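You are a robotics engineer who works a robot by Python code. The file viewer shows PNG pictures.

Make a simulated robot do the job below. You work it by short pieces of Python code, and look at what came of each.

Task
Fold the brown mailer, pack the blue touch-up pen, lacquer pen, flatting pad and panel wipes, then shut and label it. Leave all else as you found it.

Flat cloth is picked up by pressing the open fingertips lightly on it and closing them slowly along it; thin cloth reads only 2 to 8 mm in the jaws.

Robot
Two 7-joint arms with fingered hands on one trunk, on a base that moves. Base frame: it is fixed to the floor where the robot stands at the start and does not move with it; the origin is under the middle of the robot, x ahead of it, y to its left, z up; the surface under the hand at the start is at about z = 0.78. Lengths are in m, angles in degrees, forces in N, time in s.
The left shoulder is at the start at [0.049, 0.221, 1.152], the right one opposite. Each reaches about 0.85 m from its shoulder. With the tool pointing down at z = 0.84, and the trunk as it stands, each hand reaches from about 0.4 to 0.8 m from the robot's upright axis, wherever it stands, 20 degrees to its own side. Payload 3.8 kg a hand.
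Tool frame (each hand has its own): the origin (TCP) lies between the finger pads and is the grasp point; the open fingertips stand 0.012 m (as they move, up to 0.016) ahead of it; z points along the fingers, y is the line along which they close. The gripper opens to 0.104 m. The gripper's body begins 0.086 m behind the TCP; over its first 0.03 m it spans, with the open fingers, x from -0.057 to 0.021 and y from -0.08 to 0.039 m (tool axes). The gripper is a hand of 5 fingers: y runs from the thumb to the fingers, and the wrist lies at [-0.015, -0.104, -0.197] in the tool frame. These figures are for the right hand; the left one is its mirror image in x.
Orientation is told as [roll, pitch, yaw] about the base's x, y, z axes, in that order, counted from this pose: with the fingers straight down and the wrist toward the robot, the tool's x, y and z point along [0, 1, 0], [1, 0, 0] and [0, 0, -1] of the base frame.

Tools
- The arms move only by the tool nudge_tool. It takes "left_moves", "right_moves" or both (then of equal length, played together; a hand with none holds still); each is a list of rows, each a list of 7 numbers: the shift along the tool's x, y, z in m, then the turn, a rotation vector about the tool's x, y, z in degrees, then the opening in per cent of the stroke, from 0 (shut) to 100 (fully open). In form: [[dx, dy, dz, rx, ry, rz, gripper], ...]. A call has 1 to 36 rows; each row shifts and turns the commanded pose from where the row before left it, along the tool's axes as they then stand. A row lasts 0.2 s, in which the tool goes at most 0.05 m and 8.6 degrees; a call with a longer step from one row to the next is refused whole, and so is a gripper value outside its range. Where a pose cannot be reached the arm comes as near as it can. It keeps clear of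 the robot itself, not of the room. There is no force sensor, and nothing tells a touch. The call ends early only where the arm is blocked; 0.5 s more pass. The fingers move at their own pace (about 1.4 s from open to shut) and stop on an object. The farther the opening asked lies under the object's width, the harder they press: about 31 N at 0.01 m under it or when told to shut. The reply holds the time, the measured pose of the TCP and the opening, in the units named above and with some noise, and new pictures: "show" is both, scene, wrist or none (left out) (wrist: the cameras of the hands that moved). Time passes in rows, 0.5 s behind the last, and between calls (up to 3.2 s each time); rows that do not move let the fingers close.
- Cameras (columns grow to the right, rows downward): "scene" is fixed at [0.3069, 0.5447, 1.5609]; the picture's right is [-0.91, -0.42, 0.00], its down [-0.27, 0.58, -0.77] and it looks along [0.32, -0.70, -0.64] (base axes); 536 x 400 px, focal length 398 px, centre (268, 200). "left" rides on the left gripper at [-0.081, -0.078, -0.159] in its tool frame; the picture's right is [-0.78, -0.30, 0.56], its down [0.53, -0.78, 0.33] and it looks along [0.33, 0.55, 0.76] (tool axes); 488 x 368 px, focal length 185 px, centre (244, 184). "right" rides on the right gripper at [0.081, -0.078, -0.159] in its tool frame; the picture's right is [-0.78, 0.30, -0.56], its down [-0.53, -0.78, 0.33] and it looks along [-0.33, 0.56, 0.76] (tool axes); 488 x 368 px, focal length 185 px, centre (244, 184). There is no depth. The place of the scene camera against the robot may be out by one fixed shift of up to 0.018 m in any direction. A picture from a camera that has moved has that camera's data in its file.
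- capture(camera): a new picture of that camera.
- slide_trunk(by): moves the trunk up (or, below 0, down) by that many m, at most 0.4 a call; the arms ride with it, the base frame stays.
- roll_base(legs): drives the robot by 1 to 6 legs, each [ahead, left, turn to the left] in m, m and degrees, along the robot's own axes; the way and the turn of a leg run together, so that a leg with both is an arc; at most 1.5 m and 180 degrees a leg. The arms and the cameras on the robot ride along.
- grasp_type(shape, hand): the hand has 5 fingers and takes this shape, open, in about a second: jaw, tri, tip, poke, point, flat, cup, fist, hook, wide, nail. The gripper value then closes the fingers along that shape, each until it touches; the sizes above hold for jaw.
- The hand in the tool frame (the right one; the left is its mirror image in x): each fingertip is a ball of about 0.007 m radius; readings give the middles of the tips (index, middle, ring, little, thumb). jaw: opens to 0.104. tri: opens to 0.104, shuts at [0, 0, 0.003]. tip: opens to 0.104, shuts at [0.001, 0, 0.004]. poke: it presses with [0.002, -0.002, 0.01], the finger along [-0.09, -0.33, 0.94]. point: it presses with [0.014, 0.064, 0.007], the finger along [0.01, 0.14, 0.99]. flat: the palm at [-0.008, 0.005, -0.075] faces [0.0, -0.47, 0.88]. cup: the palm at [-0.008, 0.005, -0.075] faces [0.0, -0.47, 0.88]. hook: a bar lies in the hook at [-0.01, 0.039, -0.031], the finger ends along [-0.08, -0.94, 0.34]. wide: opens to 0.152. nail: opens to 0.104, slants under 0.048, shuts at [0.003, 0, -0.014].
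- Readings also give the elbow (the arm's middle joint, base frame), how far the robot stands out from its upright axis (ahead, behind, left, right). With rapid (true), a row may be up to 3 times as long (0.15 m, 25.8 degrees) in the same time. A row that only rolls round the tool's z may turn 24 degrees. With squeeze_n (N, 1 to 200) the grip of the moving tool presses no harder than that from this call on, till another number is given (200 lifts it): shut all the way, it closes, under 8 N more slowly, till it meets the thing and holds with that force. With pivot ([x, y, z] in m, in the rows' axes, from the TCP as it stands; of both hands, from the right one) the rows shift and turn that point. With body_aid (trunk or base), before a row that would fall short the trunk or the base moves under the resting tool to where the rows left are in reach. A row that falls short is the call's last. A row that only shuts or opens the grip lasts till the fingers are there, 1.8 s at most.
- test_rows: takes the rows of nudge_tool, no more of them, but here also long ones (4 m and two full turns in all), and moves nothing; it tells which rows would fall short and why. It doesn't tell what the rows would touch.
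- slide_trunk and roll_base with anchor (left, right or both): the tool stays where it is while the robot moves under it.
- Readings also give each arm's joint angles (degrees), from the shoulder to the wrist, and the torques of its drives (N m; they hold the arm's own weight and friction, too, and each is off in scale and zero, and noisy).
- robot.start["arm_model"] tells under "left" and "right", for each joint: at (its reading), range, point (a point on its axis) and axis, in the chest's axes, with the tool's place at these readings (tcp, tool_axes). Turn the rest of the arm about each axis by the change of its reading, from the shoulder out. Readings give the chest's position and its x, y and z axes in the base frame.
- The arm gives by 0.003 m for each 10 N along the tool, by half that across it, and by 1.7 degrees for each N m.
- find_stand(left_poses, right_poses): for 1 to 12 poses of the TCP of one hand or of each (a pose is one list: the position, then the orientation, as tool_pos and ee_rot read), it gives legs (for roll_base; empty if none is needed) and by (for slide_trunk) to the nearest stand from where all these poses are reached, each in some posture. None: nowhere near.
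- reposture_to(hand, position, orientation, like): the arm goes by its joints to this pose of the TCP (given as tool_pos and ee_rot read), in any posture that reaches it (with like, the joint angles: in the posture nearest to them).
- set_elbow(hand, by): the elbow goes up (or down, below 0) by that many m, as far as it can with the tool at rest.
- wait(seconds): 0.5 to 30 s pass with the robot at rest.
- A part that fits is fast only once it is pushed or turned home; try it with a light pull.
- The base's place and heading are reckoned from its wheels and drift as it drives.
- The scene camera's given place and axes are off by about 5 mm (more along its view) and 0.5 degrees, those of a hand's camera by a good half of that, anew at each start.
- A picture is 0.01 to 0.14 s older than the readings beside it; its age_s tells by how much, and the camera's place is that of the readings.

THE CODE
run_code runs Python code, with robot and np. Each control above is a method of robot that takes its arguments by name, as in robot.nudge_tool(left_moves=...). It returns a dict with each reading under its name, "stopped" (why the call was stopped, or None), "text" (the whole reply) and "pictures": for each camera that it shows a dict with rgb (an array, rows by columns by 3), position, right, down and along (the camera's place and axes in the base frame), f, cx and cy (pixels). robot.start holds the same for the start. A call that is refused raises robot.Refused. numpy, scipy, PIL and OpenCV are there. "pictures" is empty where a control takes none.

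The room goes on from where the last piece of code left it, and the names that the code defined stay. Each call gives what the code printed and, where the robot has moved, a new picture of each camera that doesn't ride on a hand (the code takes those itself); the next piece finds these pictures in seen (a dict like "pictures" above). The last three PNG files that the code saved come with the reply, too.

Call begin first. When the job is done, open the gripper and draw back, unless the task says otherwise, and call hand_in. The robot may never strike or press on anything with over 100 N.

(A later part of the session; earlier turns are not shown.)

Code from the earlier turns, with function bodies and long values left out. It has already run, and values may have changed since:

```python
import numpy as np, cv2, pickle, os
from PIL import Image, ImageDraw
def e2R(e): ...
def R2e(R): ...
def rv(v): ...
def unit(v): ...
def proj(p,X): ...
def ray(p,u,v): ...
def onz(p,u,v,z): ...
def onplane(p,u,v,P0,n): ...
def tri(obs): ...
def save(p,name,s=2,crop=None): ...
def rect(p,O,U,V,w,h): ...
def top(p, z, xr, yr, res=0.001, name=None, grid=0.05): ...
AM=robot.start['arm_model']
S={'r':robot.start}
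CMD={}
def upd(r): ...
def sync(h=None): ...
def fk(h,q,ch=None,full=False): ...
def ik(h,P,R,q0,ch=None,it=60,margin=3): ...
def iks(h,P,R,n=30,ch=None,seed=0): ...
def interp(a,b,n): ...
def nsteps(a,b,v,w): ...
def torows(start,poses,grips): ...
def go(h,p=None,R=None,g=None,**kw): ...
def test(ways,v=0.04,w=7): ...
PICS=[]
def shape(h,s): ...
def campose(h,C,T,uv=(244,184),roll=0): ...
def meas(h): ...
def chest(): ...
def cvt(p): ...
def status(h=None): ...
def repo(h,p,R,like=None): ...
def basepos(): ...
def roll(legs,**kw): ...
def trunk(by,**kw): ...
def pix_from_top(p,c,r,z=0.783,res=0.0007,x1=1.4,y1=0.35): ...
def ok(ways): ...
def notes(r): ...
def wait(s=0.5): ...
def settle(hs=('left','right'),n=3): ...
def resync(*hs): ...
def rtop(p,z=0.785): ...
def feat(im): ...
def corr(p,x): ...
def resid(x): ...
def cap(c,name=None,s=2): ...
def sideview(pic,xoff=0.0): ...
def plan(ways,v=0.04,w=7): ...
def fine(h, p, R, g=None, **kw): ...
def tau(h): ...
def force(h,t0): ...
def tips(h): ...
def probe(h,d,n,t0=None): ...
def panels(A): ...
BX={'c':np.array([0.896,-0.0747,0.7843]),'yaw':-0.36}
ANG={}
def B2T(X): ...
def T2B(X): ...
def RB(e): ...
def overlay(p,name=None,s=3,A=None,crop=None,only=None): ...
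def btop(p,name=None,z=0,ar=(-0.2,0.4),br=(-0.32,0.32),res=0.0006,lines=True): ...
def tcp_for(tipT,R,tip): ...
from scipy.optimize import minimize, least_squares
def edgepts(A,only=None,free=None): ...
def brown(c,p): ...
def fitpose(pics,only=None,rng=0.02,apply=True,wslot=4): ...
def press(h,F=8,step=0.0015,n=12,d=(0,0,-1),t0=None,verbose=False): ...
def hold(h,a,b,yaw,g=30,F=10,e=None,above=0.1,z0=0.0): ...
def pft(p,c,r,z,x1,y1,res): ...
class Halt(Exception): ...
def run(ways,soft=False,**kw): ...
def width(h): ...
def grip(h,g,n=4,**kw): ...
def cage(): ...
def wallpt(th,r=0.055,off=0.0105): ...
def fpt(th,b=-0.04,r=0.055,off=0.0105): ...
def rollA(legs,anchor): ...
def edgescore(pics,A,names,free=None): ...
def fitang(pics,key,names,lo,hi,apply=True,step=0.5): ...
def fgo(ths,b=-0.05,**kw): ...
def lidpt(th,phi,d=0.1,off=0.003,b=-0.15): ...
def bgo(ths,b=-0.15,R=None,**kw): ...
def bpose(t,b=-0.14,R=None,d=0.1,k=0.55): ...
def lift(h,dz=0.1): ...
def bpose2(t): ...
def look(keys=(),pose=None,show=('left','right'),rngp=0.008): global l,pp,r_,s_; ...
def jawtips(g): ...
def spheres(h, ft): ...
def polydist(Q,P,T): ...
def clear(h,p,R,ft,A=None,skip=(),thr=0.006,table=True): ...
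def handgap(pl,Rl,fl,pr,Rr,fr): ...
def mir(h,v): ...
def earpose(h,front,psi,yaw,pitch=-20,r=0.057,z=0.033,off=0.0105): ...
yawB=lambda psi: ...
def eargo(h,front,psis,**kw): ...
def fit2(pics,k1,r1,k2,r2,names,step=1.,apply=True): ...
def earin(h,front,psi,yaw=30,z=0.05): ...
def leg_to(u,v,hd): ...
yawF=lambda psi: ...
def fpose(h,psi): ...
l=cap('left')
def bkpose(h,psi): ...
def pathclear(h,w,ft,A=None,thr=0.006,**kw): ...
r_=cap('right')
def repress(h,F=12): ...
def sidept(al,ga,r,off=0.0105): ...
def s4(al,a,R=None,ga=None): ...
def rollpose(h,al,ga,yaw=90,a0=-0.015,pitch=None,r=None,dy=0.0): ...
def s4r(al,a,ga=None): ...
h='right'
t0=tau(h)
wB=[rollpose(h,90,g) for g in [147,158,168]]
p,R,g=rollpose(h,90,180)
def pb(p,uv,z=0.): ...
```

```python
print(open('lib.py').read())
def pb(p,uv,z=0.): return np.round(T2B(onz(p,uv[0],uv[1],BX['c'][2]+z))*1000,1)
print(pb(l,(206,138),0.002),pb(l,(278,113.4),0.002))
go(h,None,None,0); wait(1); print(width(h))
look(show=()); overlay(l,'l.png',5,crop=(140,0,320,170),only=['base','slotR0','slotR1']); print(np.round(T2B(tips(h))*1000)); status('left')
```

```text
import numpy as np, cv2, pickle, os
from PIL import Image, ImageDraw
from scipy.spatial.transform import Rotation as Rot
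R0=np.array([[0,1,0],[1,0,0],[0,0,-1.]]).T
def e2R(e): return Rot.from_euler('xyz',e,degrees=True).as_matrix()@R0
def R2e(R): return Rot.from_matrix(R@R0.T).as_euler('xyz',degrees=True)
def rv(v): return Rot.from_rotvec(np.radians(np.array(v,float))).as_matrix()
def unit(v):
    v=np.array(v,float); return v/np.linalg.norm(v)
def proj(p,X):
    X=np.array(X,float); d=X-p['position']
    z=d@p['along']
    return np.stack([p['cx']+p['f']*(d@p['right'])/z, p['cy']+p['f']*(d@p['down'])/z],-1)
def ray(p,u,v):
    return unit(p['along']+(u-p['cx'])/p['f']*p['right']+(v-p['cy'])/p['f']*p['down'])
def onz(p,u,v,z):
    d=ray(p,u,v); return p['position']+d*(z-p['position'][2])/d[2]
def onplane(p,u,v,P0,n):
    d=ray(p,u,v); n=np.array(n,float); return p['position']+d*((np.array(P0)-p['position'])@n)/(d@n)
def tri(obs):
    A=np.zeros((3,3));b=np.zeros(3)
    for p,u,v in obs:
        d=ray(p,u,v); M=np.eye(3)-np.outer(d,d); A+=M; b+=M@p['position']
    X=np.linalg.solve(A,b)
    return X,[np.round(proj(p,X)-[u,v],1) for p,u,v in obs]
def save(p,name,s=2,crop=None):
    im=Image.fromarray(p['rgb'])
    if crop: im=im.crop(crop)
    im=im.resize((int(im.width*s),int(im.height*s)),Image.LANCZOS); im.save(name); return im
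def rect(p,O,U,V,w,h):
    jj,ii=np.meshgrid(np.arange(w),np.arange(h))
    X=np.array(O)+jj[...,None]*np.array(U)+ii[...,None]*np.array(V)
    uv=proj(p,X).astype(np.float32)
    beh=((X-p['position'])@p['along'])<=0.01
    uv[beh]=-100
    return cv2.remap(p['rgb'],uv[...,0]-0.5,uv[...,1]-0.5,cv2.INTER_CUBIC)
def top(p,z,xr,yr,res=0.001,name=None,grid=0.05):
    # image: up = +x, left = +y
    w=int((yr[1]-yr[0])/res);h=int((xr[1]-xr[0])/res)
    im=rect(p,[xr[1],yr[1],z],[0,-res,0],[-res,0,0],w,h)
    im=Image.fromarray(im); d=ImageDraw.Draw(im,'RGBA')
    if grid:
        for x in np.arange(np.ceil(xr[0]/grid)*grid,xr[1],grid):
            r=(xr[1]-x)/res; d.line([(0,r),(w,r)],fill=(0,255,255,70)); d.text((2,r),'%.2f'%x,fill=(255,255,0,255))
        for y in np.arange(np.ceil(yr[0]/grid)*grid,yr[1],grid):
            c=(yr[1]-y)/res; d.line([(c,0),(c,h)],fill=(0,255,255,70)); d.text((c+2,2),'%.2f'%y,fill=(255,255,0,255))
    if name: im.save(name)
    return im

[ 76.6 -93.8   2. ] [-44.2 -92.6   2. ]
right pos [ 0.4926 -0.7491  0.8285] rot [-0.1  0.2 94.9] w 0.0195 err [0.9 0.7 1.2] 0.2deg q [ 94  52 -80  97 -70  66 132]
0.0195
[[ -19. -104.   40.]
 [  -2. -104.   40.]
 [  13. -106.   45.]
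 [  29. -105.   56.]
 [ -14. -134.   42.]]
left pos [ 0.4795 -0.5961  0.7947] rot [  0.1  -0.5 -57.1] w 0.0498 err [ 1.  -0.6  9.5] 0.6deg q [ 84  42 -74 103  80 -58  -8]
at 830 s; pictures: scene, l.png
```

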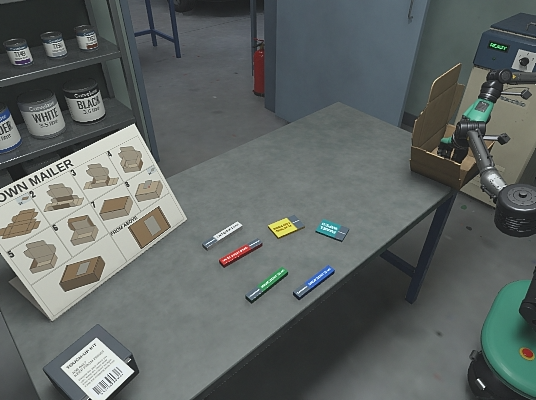

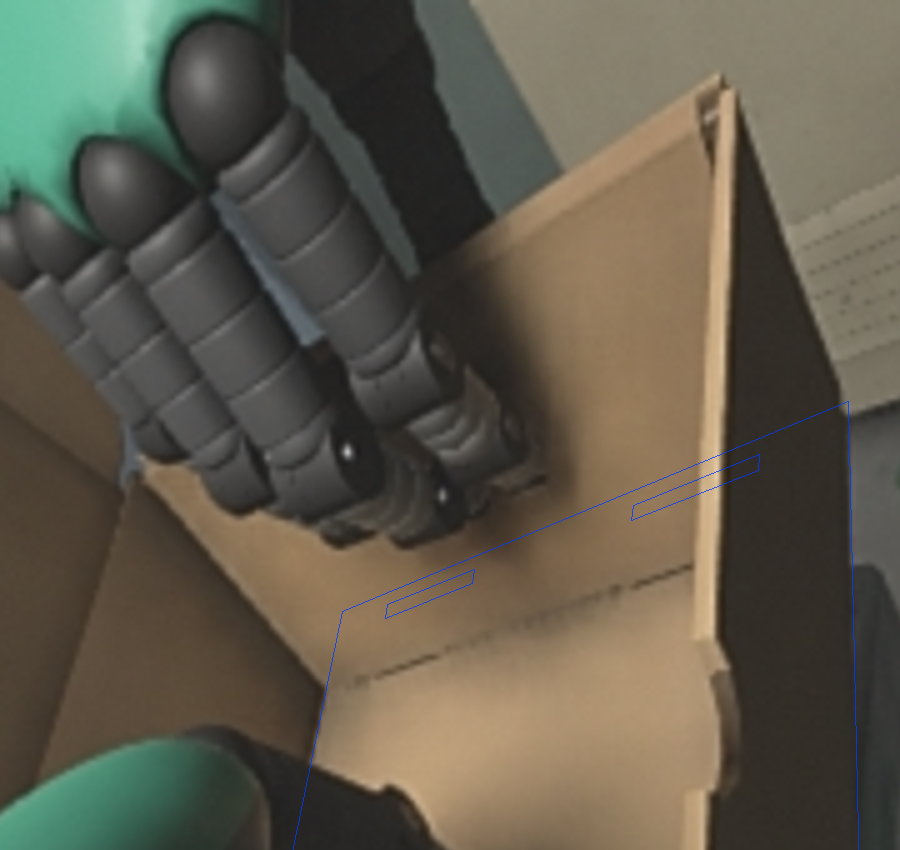

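```python
Ls=[p for c,p in PICS if c=='left'][-4:]
ims=[]
for p in Ls:
    f=p['rgb'][0:170,140:320].astype(float); f=np.clip((f-60)*1.8,0,255).astype(np.uint8)
    ims.append(np.array(Image.fromarray(f).resize((900,850),Image.BICUBIC)))
Image.fromarray(np.vstack([np.hstack(ims[:2]),np.hstack(ims[2:])])).save('a.png')
print(np.round(T2B(l['position'])*1000))
f=l['rgb'][5:55,255:305]; Image.fromarray(f).resize((1000,1000),Image.BICUBIC).save('b.png')
save(r_,'c.png',8,crop=(150,150,340,280))
```

```text
[-124.   65.  162.]
at 830 s; pictures: a.png, b.png, c.png
```

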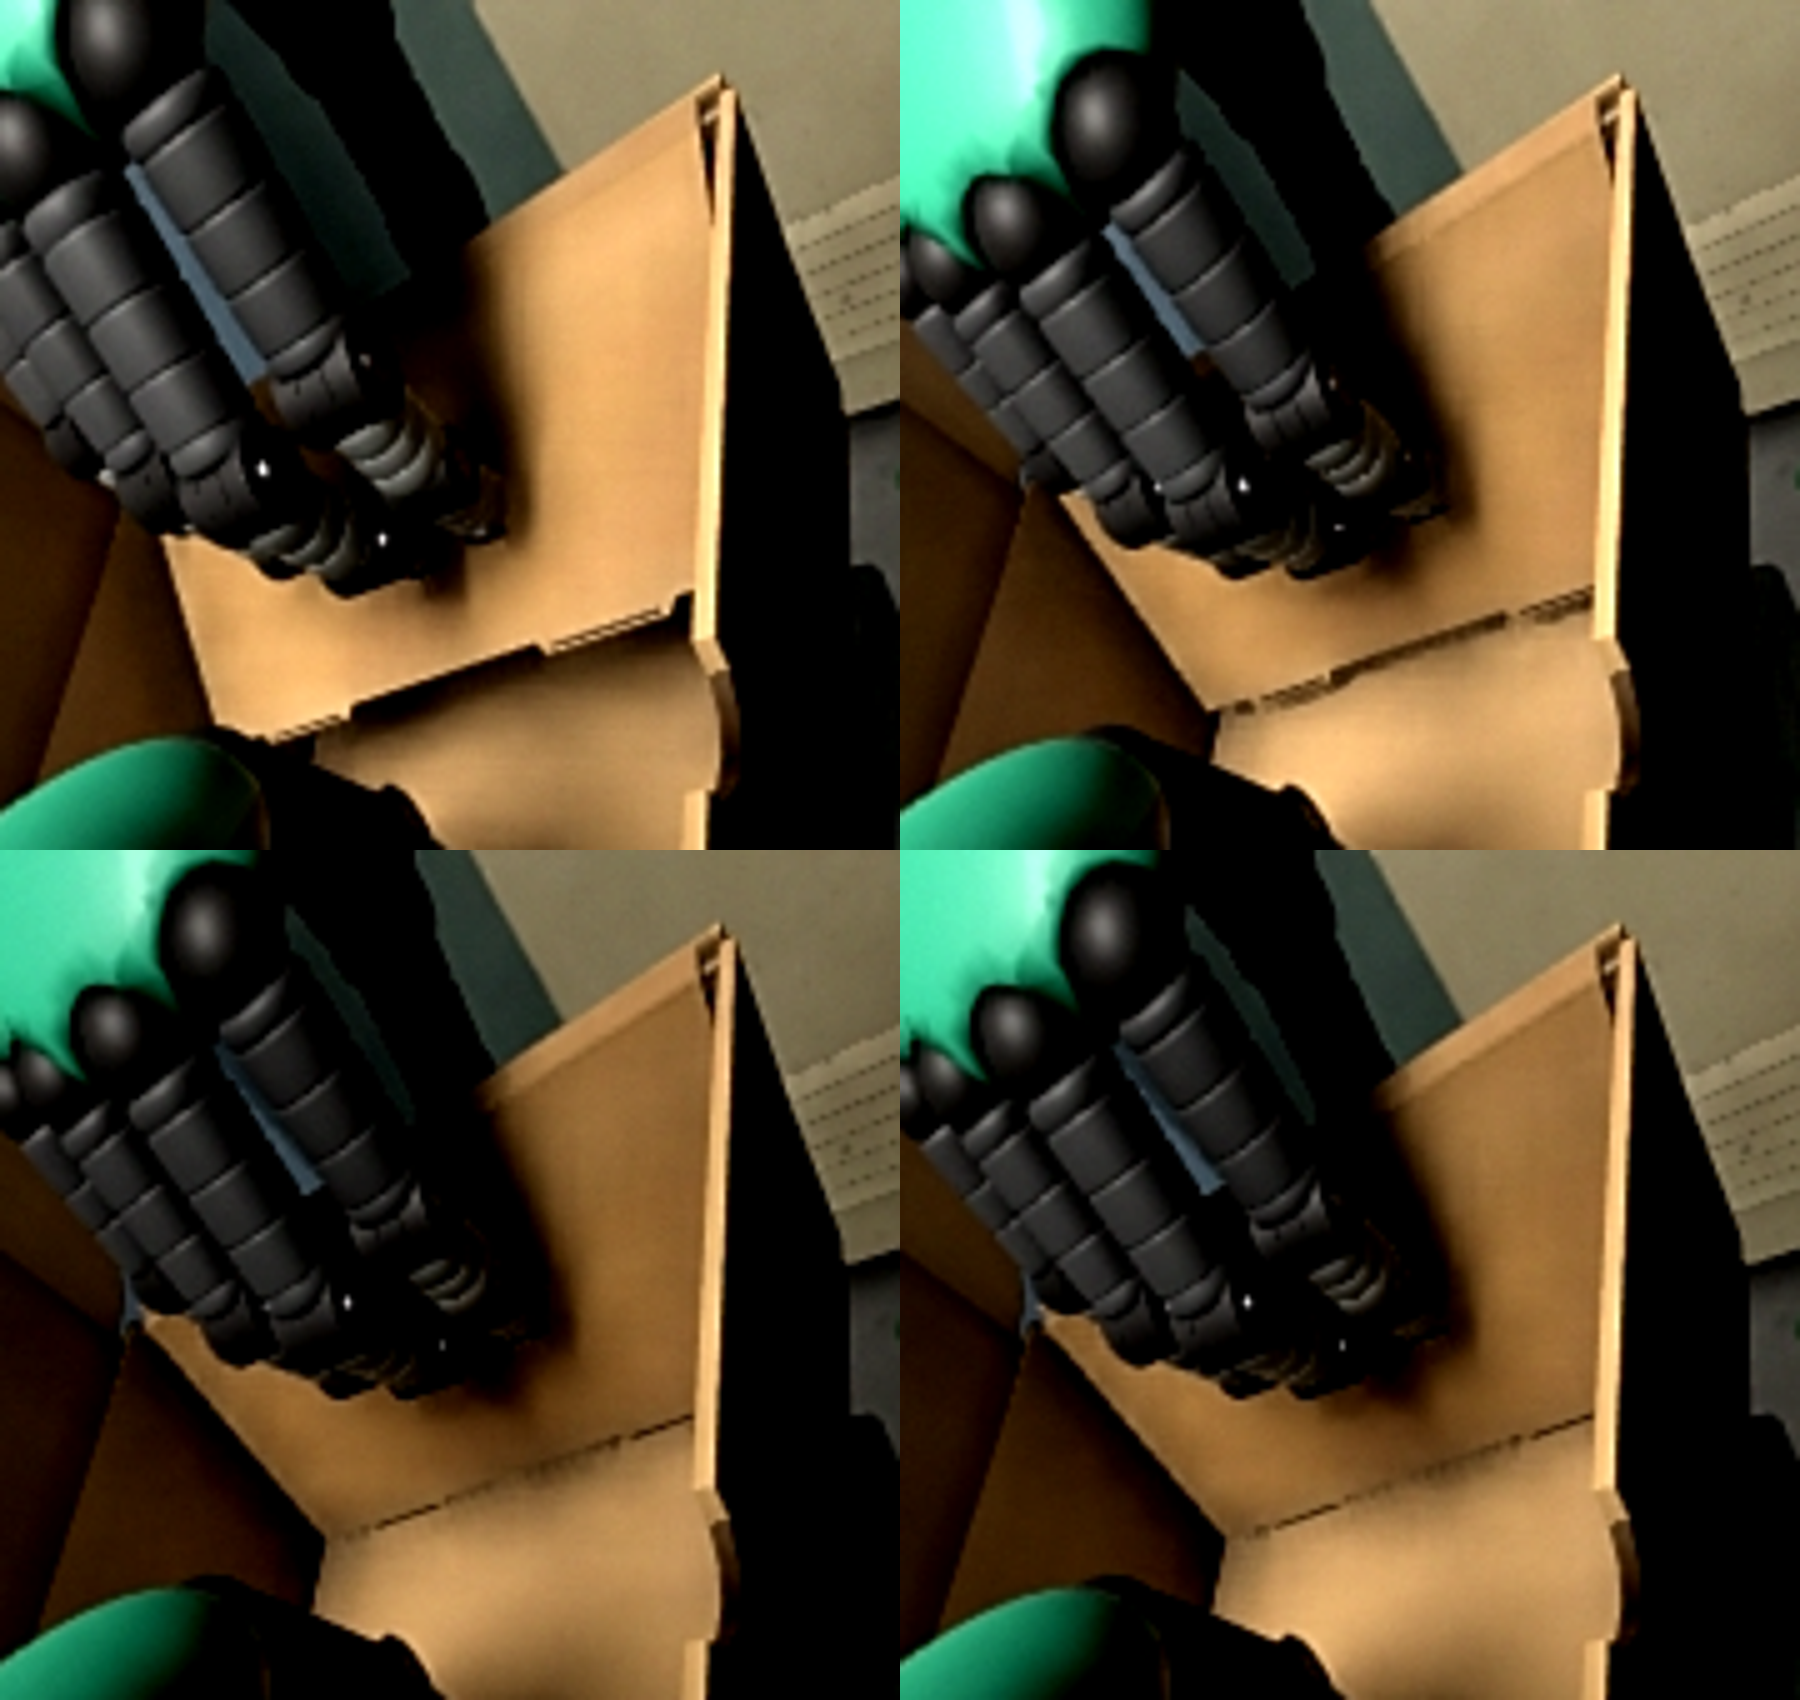

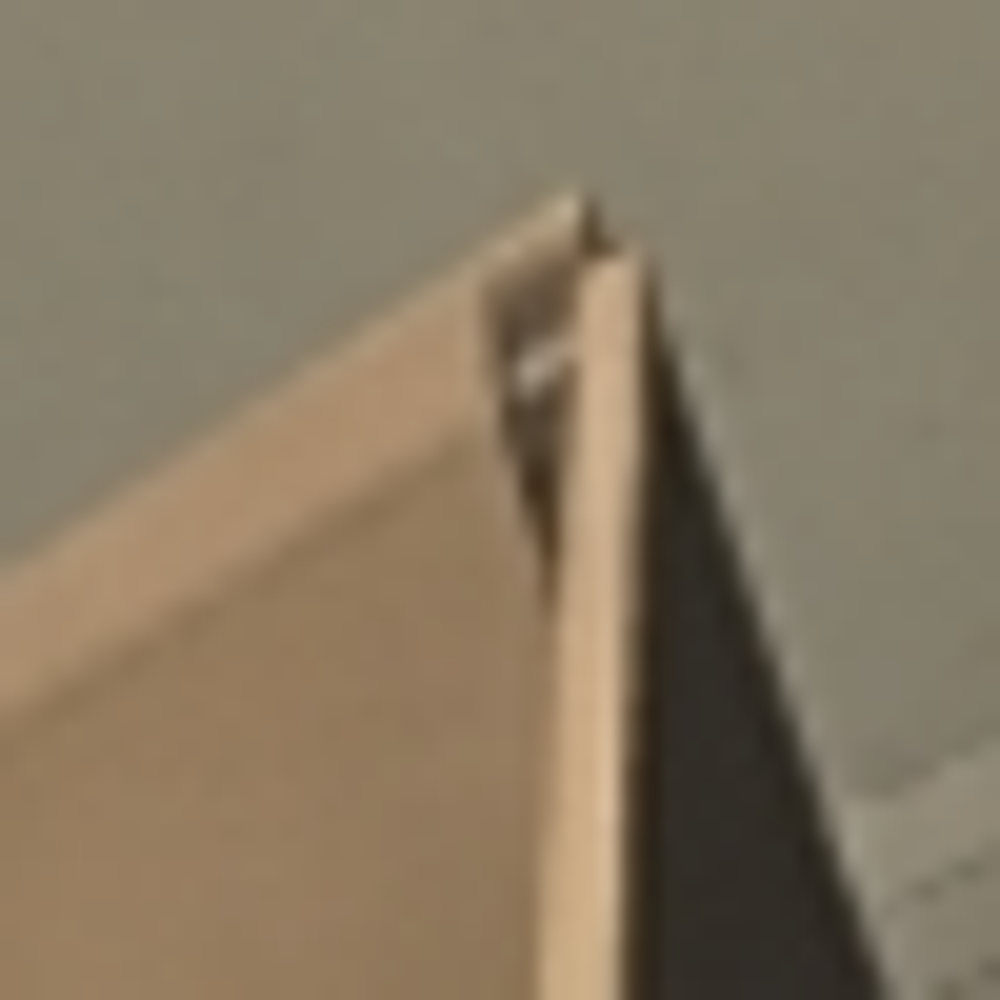

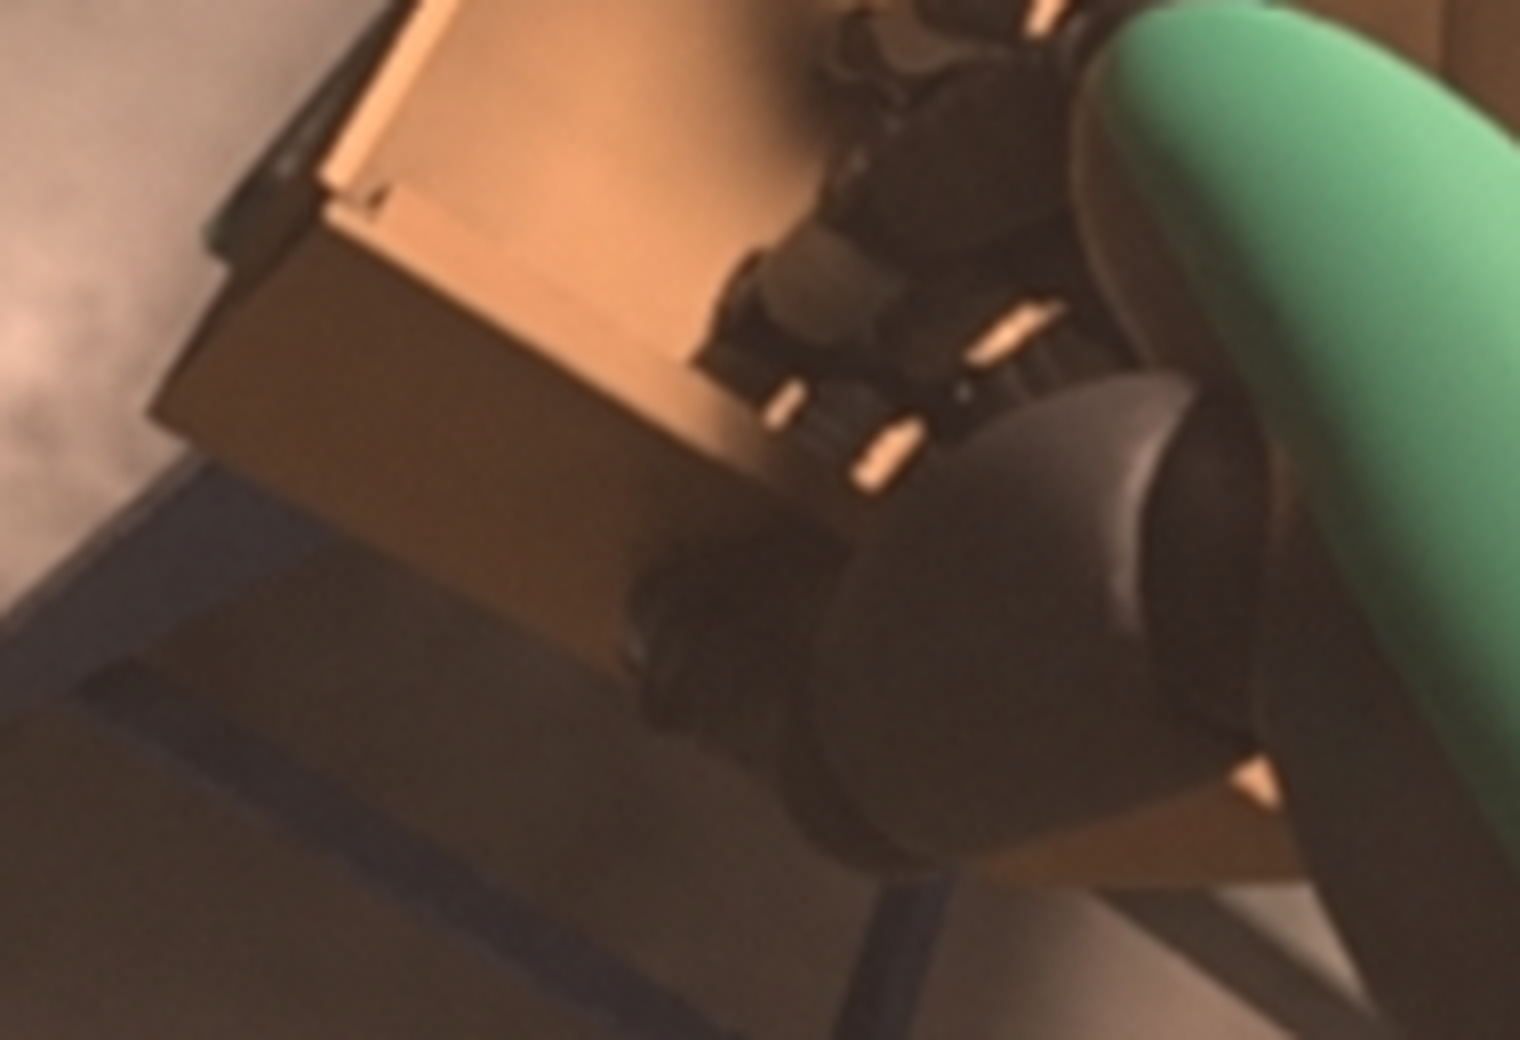

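```python
def pa(p,uv,a,ax=0):
    n=rv([0,0,BX['yaw']])[:,ax]; X=np.zeros(3); X[ax]=a
    return np.round(T2B(onplane(p,uv[0],uv[1],B2T(X),n))*1000,1)
cr=lambda x,y:(140+x/5,y/5)
print('now: bottom back',pa(l,cr(325,688),0.076),'top back',pa(l,cr(138,468),0.079))
print('168: bottom back',pa(Ls[1],cr(308,712),0.076),'side',pa(Ls[1],cr(160,497),0.078))
print('135: bottom back',pa(Ls[0],cr(222,745),0.076),'side',pa(Ls[0],cr(163,540),0.078))
c2=lambda x,y:(255+x/20,5+y/20)
for nm,xy in [('outer top corner',(580,190)),('spine start',(480,280)),('spine end',(495,420)),('ear top',(540,365)),('front wall top in',(590,260)),('front wall top out',(645,250))]:
    print(nm,pa(l,c2(*xy),0.075,2),pa(l,c2(*xy),-0.1265,1),pa(l,c2(*xy),-0.118,1))
c3=lambda x,y:(150+x/8,150+y/8)
for nm,xy in [('outer top out',(325,212)),('outer top in',(335,198)),('spine start',(372,222)),('spine end',(393,183)),('front wall top',(322,178)),('outer bottom',(148,412))]:
    print(nm,pa(r_,c3(*xy),0.075,2),pa(r_,c3(*xy),-0.003,2))
print(T2B(r_['position']))
print(tri([(l,*c2(495,420)),(r_,*c3(393,183))]),T2B(tri([(l,*c2(495,420)),(r_,*c3(393,183))])[0]))
print(T2B(tri([(l,*c2(580,190)),(r_,*c3(325,212))])[0]),T2B(tri([(l,*c2(645,250)),(r_,*c3(322,178))])[0]))
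```

```text
now: bottom back [ 76.  -92.8   4.5] top back [  79.  -117.    75.4]
168: bottom back [ 76.  -81.5   8.9] side [  78.  -113.    68.3]
135: bottom back [ 76.  -56.2  34.1] side [  78.  -102.1   64.1]
outer top corner [ -81.2 -122.9   75. ] [ -80.4 -126.5   73.3] [ -82.4 -118.    77.3]
spine start [ -76.8 -121.2   75. ] [ -75.5 -126.5   72.5] [ -77.6 -118.    76.5]
spine end [ -77.9 -111.    75. ] [ -73.9 -126.5   67.3] [ -76.1 -118.    71.6]
ear top [ -79.8 -112.8   75. ] [ -76.5 -126.5   68.3] [ -78.6 -118.    72.5]
front wall top in [ -81.8 -117.7   75. ] [ -79.8 -126.5   70.8] [ -81.8 -118.    74.9]
front wall top out [ -84.3 -116.    75. ] [ -82.  -126.5   69.9] [ -83.8 -118.    74. ]
outer top out [ -80.4 -128.    75. ] [-72. -85.  -3.]
outer top in [ -80.2 -126.1   75. ] [-71.8 -82.   -3. ]
spine start [ -76.  -126.2   75. ] [-65.1 -82.1  -3. ]
spine end [ -76.1 -121.1   75. ] [-65.2 -74.   -3. ]
front wall top [ -82.2 -125.    75. ] [-75.  -80.2  -3. ]
outer bottom [ -84.5 -153.6   75. ] [ -78.7 -126.1   -3. ]
[-0.0942 -0.1993  0.2045]
(array([ 0.4308, -0.7509,  0.8555]), [array([-0.2,  0.1]), array([-0.2, -0.1])]) [-0.0757 -0.1188  0.0712]
[-0.0802 -0.127   0.0731] [-0.0823 -0.1231  0.0716]
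at 830 s; pictures: none, as the robot has not moved
```

```python
R=RB([0,0,90])
A={**ANG,'iR':160}
for z in [0.04,0.03,0.02]:
    print(z,clear(h,B2T([-0.015,-0.121,z]),R,jawtips(10),A,thr=0.004))
go(h,B2T([-0.015,-0.113,0.044]),R,38,v=0.004); wait(0.5); print(width(h))
go(h,B2T([-0.012,-0.107,0.024]),R,48,v=0.006); wait(0.5); print(width(h))
look(show=()); a=save(l,'a.png',5,crop=(140,0,320,170)); print(np.round(T2B(tips(h))*1000))
```

```text
0.04 ['eFR-t4:-2', 'sR-t4:-3', 'iR-d0:-2', 'iR-t0:-3', 'iR-d1:1', 'iR-t1:-3', 'iR-d2:2', 'iR-t2:-5', 'iR-t3:-6']
0.03 ['eFR-t4:-2', 'sR-t4:-3', 'iR-d0:-5', 'iR-t0:-0', 'iR-d1:-2', 'iR-t1:0', 'iR-d2:-1', 'iR-t2:-2', 'iR-d3:1', 'iR-t3:-7']
0.02 ['eFR-t4:-2', 'sR-t4:-3', 'iR-f0:1', 'iR-d0:-8', 'iR-t0:3', 'iR-d1:-6', 'iR-t1:4', 'iR-d2:-5', 'iR-t2:1', 'iR-d3:-2', 'iR-t3:-5']
right pos [ 0.4914 -0.7391  0.8295] rot [ 0.   0.3 94.8] w 0.0389 err [0.6 0.9 1.2] 0.3deg q [ 96  51 -82  97 -70  65 134]
0.0425
right pos [ 0.4936 -0.7341  0.8091] rot [ 0.   0.3 94.8] w 0.05 err [ 0.3 -0.4  0.8] 0.3deg q [ 94  50 -82  96 -71  63 132]
0.0496
[[ -18.  -75.   20.]
 [  -0.  -76.   21.]
 [  16.  -75.   24.]
 [  32.  -73.   36.]
 [ -11. -139.   22.]]
at 833 s; pictures: scene, a.png
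```

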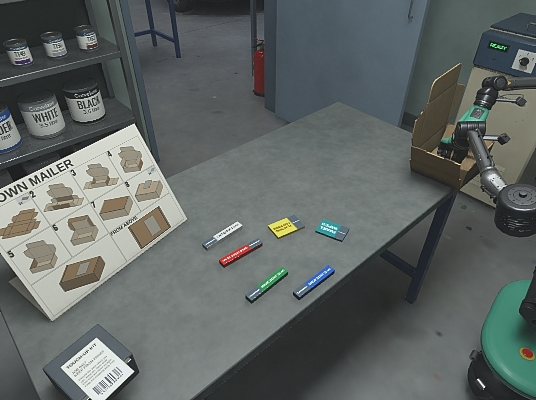

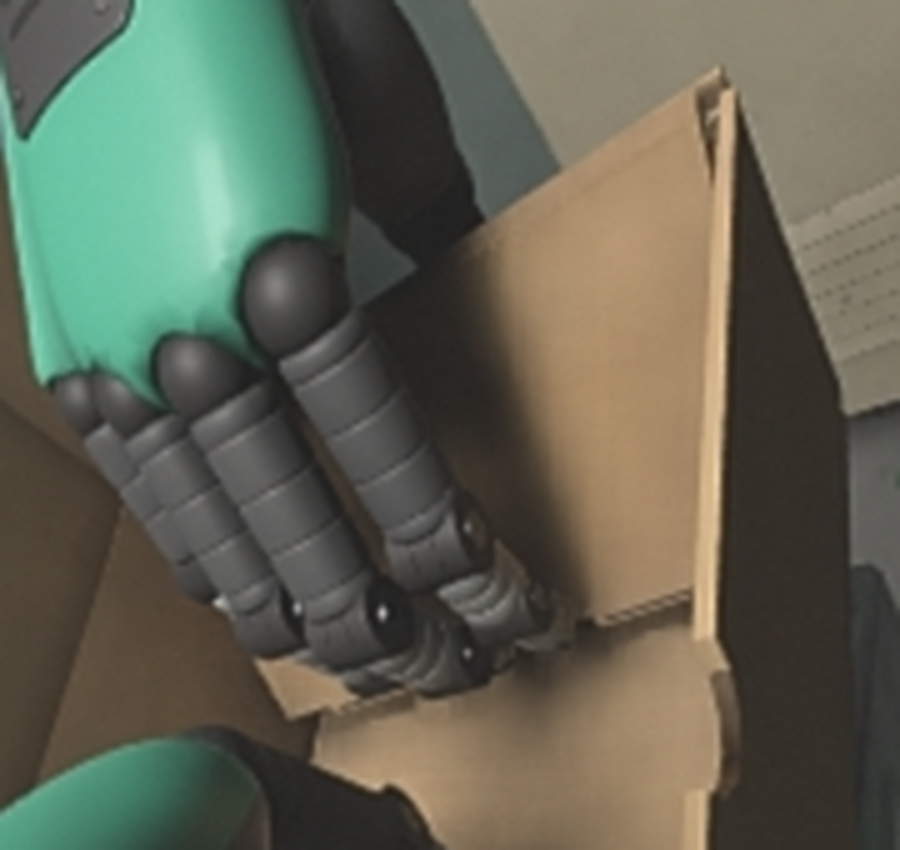

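```python
for g,b in [(35,-0.110),(22,-0.116),(10,-0.120),(0,-0.122)]:
    go(h,B2T([-0.012,b,0.024]),R,g,v=0.002,quiet=True,squeeze_n=30); print(g,width(h),np.round(T2B(tips(h))[[0,1,4]].ravel()*1000))
wait(1); print(width(h))
look(show=()); overlay(l,'l.png',5,crop=(140,0,320,170),only=['base','slotR0','slotR1']); print(np.round(T2B(tips(h))*1000)); status()
```

```text
35 0.041 [ -16.  -81.   18.   -0.  -80.   17.  -11. -136.   19.]
22 0.0265 [ -18.  -98.   18.   -1.  -97.   19.  -12. -134.   20.]
10 0.0219 [ -16. -101.   20.    1.  -99.   20.  -10. -134.   22.]
0 0.0159 [ -17. -112.   19.   -0. -111.   20.  -11. -135.   21.]
0.0117
[[ -15. -115.   18.]
 [  -0. -114.   18.]
 [  15. -113.   21.]
 [  32. -113.   31.]
 [ -11. -133.   19.]]
left pos [ 0.4798 -0.5964  0.7947] rot [  0.2  -0.5 -57.2] w 0.0498 err [ 1.2 -0.9  9.5] 0.6deg q [ 84  42 -74 103  80 -58  -9]
right pos [ 0.4955 -0.7517  0.8044] rot [ 0.2  0.5 94.7] w 0.0117 err [ 0.9 -3.  -3.9] 0.5deg q [ 94  52 -82  96 -70  64 131]
at 838 s; pictures: scene, l.png
```

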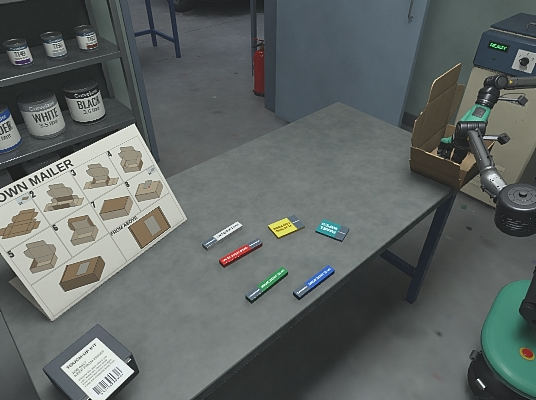

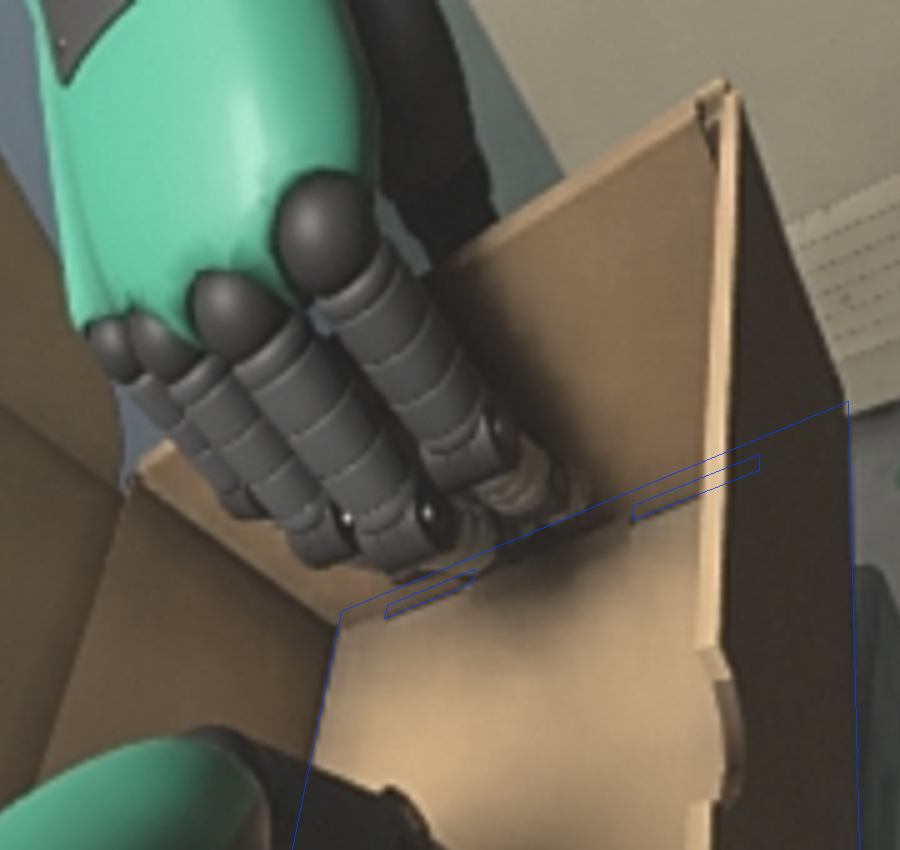

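```python
go(h,None,None,20); wait(1); go(h,None,None,40); wait(1)
print(width(h))
look(show=()); overlay(l,'l.png',5,crop=(140,0,320,170),only=['base','slotR0','slotR1']); print(np.round(T2B(tips(h))*1000))
```

```text
right pos [ 0.4954 -0.7484  0.808 ] rot [ 0.   0.3 94.6] w 0.0199 err [ 0.9  0.3 -0.3] 0.4deg q [ 94  52 -82  96 -70  64 131]
right pos [ 0.4953 -0.7481  0.8082] rot [ 0.   0.3 94.6] w 0.041 err [ 0.7  0.6 -0.1] 0.4deg q [ 94  52 -82  96 -70  64 131]
0.0415
[[ -17.  -94.   20.]
 [  -0.  -94.   19.]
 [  16.  -94.   23.]
 [  32.  -92.   36.]
 [ -12. -151.   20.]]
at 842 s; pictures: scene, l.png
```

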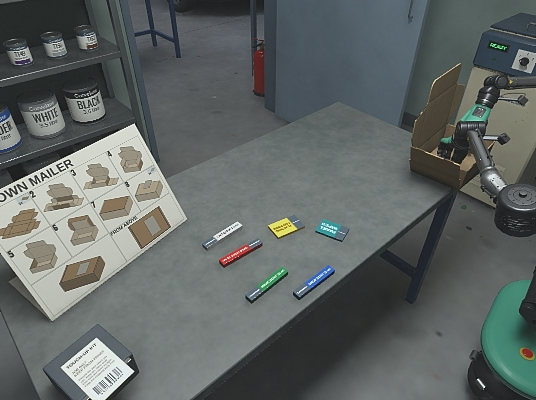

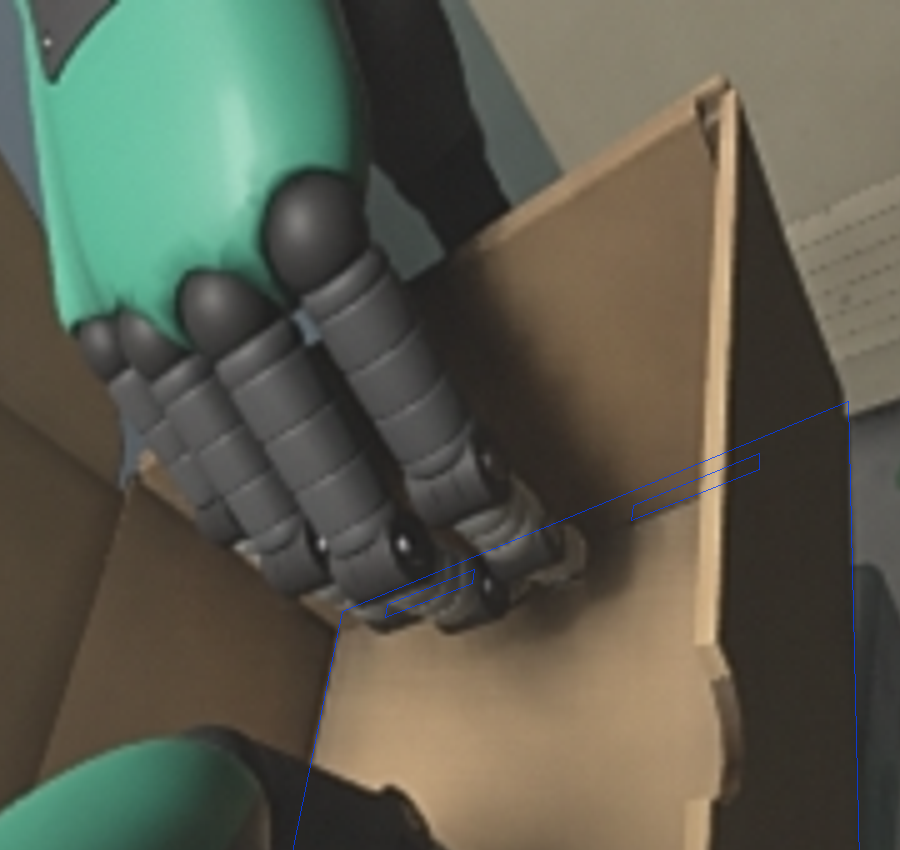

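```python
ANG.update(sR=90,iR=180)
def chest_at(u,v,hd):
    b=basepos(); cp,cR=chest(); Rz=rv([0,0,hd-b[2]])
    return Rz@(cp-[b[0],b[1],0])+[u,v,0],Rz@cR
seqL=[(52,8,72),(60,10,80),(75,10,86),(90,10,90)]+[(90,g,90) for g in [25,40,55,65,75,90,105,120,135,147,158]]
WL=[rollpose('left',*s) for s in seqL]+[(B2T([-0.012,0.107,0.024]),RB([0,0,-90]),48),(B2T([-0.012,0.122,0.024]),RB([0,0,-90]),0)]
rgq=np.array(AM['left']['range'])
def marg(h,q): 
    rg=np.array(AM[h]['range']); return np.min(np.minimum(q-rg[:,0],rg[:,1]-q))
for st in [tuple(basepos()),(-0.05,-0.62,5),(-0.05,-0.6,0),(-0.05,-0.55,-8)]:
    ch=chest_at(*st); q=np.array([50,78,-58,91,5,61,63.]); m=[];qs=[]
    for p,R_,g in WL:
        q,e=ik('left',p,R_,q,ch); m.append((round(marg('left',q)),round(e*1000))); qs.append(np.round(q))
    qr,er=ik('right',*meas('right'),S['r']['right_joint angles'],ch)
    print(np.round(st,2),m,qs[0],qs[-1],'R',np.round(qr),round(er*1000))
for (p,R_,g),s in zip(WL,seqL):
    print(s,clear('left',p,R_,jawtips(g),{**ANG,'sL':max(s[0],56),'iL':s[1]},thr=0.003))
```

```text
[-0.05 -0.7   7.9 ] [(47, 0), (39, 0), (37, 0), (37, 0), (39, 0), (42, 0), (44, 0), (47, 0), (49, 0), (51, 0), (51, 0), (49, 0), (47, 0), (46, 0), (46, 0), (49, 0), (48, 0)] [ 57.  70. -58.  81.  -5.  68.  72.] [ 97.  48. -85.  89. -65.  67. 121.] R [ 94.  51. -82.  96. -70.  64. 131.] 0
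[-0.05 -0.62  5.  ] [(48, 0), (54, 0), (51, 0), (50, 0), (53, 0), (55, 0), (55, 0), (53, 0), (51, 0), (50, 0), (49, 0), (46, 0), (39, 0), (38, 0), (37, 0), (40, 0), (41, 0)] [ 54.  73. -58.  96.  -0.  54.  68.] [103.  44. -94.  94. -65.  58. 131.] R [ 93.  57. -80.  93. -66.  69. 120.] 0
[-0.05 -0.6   0.  ] [(42, 0), (48, 0), (50, 0), (52, 0), (51, 0), (50, 0), (49, 0), (47, 0), (45, 0), (44, 0), (44, 0), (41, 0), (34, 0), (33, 0), (32, 0), (35, 0), (36, 0)] [ 48.  81. -57. 102.   9.  51.  60.] [100.  50. -91.  99. -69.  57. 136.] R [ 93.  50. -81.  88. -65.  71. 117.] 0
[-0.05 -0.55 -8.  ] [(32, 0), (37, 0), (40, 0), (42, 0), (41, 0), (40, 0), (40, 0), (38, 0), (37, 0), (36, 0), (36, 0), (32, 0), (25, 0), (23, 0), (22, 0), (25, 0), (27, 0)] [ 41.  93. -58. 112.  26.  47.  43.] [ 96.  57. -86. 106. -76.  56. 145.] R [ 95.  40. -81.  77. -64.  77. 109.] 0
(52, 8, 72) []
(60, 10, 80) ['iL-t0:-0', 'iL-t1:3']
(75, 10, 86) ['iL-t0:1', 'iL-t1:2']
(90, 10, 90) ['iL-t0:1', 'iL-t1:1']
(90, 25, 90) ['iL-t0:2', 'iL-t1:1']
(90, 40, 90) ['iL-t0:2', 'iL-t1:1']
(90, 55, 90) ['iL-t0:2', 'iL-t1:0']
(90, 65, 90) ['iL-t0:1', 'iL-t1:0']
(90, 75, 90) ['eFL-t4:3', 'sL-t4:1', 'iL-t0:1', 'iL-t1:0']
(90, 90, 90) ['eFL-t4:3', 'sL-t4:0', 'iL-t0:1', 'iL-t1:0']
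(90, 105, 90) ['eFL-t4:2', 'sL-t4:0', 'iL-t0:1', 'iL-t1:-0']
(90, 120, 90) ['eFL-t4:2', 'sL-t4:0', 'iL-t0:1', 'iL-t1:-0', 'iL-t2:3']
(90, 135, 90) ['eFL-t4:2', 'sL-t4:-0', 'iL-t0:1', 'iL-t1:-0', 'iL-t2:2']
(90, 147, 90) ['eFL-t4:2', 'sL-t4:0', 'iL-t0:1', 'iL-t1:-0', 'iL-t2:2']
(90, 158, 90) ['eFL-t4:3', 'sL-t4:0', 'iL-t0:1', 'iL-t1:-0', 'iL-t2:2']
at 842 s; pictures: none, as the robot has not moved
```

```python
go('right',B2T([-0.012,-0.1235,0.03]),RB([0,0,90]),35,v=0.006,quiet=True)
grip('right',0,squeeze_n=18)
status('right')
lift('left',0.19); status('left')
P=np.array([0.40,-0.17,1.06])
w=[(CMD['left'][0]+[-0.06,0.0,0.05],None,None),(P,None,None)]
print(pathclear('left',w,jawtips(50)),ok({'left':w}))
look(show=('left',))
```

```text
right width 0.0036 [  5.8   7.8   3.9 -10.5   9.8   3.9   0.2 -11.2   3. ]
right pos [ 0.4943 -0.7497  0.8128] rot [ 0.   0.4 95. ] w 0.0036 err [-0.4  0.5 -1.5] 0.4deg q [ 94  52 -82  96 -70  65 131]
left pos [ 0.4786 -0.5943  0.9817] rot [ -0.1   0.  -57.1] w 0.051 err [-1.6  1.7  1.3] 0.1deg q [101  38 -63  99  93 -78  -4]
True True
at 848 s; pictures: scene, l.png
```

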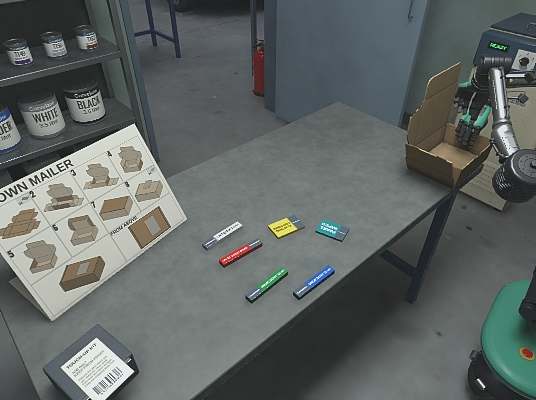

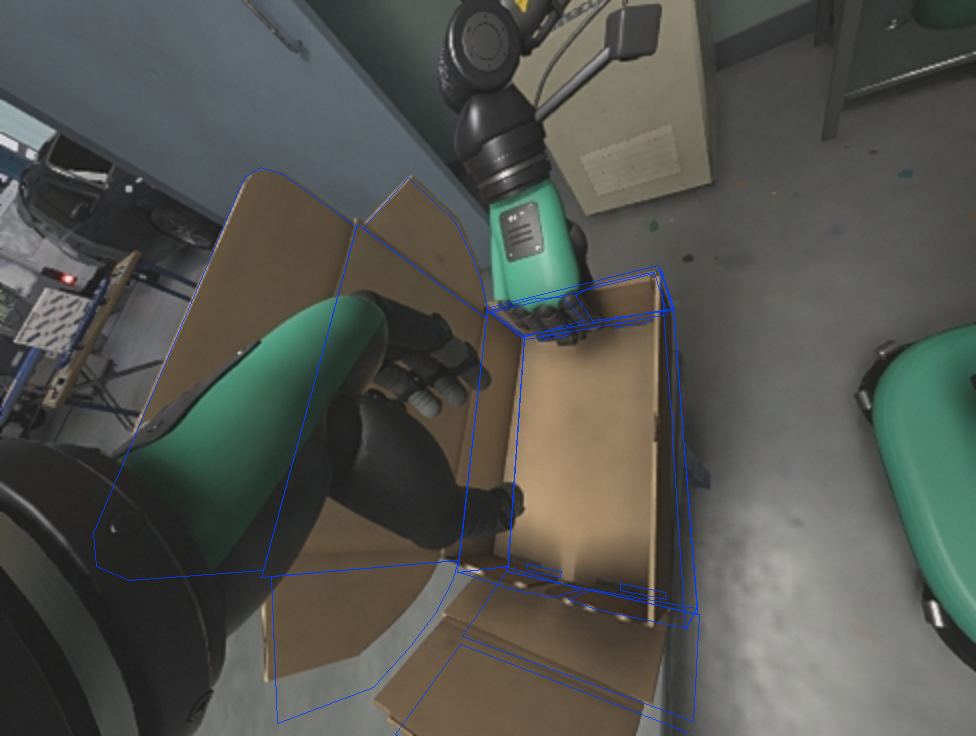

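```python
l0=l
run({'left':w})
R=RB([0,-55,-72])
q,e=ik('left',P,R,[57,70,-58,81,-5,68,72]); print(q,e)
repo('left',P,R,like=q)
look(show=())
def fitbox(pics,names=('F','B','lid','tuck','dL','dR','sL','sR','iL'),rng=0.012,ry=6,apply=True,free=None):
    c0=BX['c'].copy(); y0=BX['yaw']
    def sc(x):
        BX['c']=c0+[x[0]/1000,x[1]/1000,0]; BX['yaw']=y0+x[2]
        return -edgescore(pics,ANG,list(names),free)
    g=np.linspace(-rng,rng,9)*1000
    cand=sorted([(sc([a,b,y]),a,b,y) for a in g for b in g for y in np.linspace(-ry,ry,9)])[:6]
    res=sorted([(r.fun,tuple(r.x)) for r in [minimize(sc,np.array(c[1:]),method='Nelder-Mead',options={'initial_simplex':np.array(c[1:])+np.vstack([np.zeros(3),np.diag([1.5,1.5,.7])]),'xatol':0.1,'fatol':0.002}) for c in cand]])
    print([(round(-f,2),np.round(x,1)) for f,x in res[:4]])
    sc(res[0][1] if apply else [0,0,0]); print(BX)
fitbox([('left',l0),('right',r_)])
overlay(l0,'a.png',2); overlay(l,'l.png',2); overlay(r_,'r.png',2)
```

```text
left pos [ 0.3998 -0.1718  1.0601] rot [ -0.1   0.  -57.2] w 0.0513 err [-0.2 -1.8  0.1] 0.1deg q [ 109   65  -51   59  106 -112  -58]
[ 88.4926  66.0516 -42.7936  38.2072 -23.1423 108.2522 104.7793] 3.590774615503123e-05
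left pos [ 0.4006 -0.1701  1.0596] rot [ -0.3 -55.  -66.9] w 0.0518 err [ 0.6 -0.1 -0.4] 0.2deg q [113  70 -93  38   2 107  96]
[(np.float64(0.88), array([12.1, -1.3, -3.8])), (np.float64(0.88), array([12. , -1.3, -3.8])), (np.float64(0.86), array([ 9.8, -2.7, -4.1])), (np.float64(0.85), array([10.1, -1.1, -4.3]))]
{'c': array([ 0.5084, -0.6274,  0.7843]), 'yaw': np.float64(1.0362490167800011)}
at 857 s; pictures: scene, a.png, l.png, r.png
```

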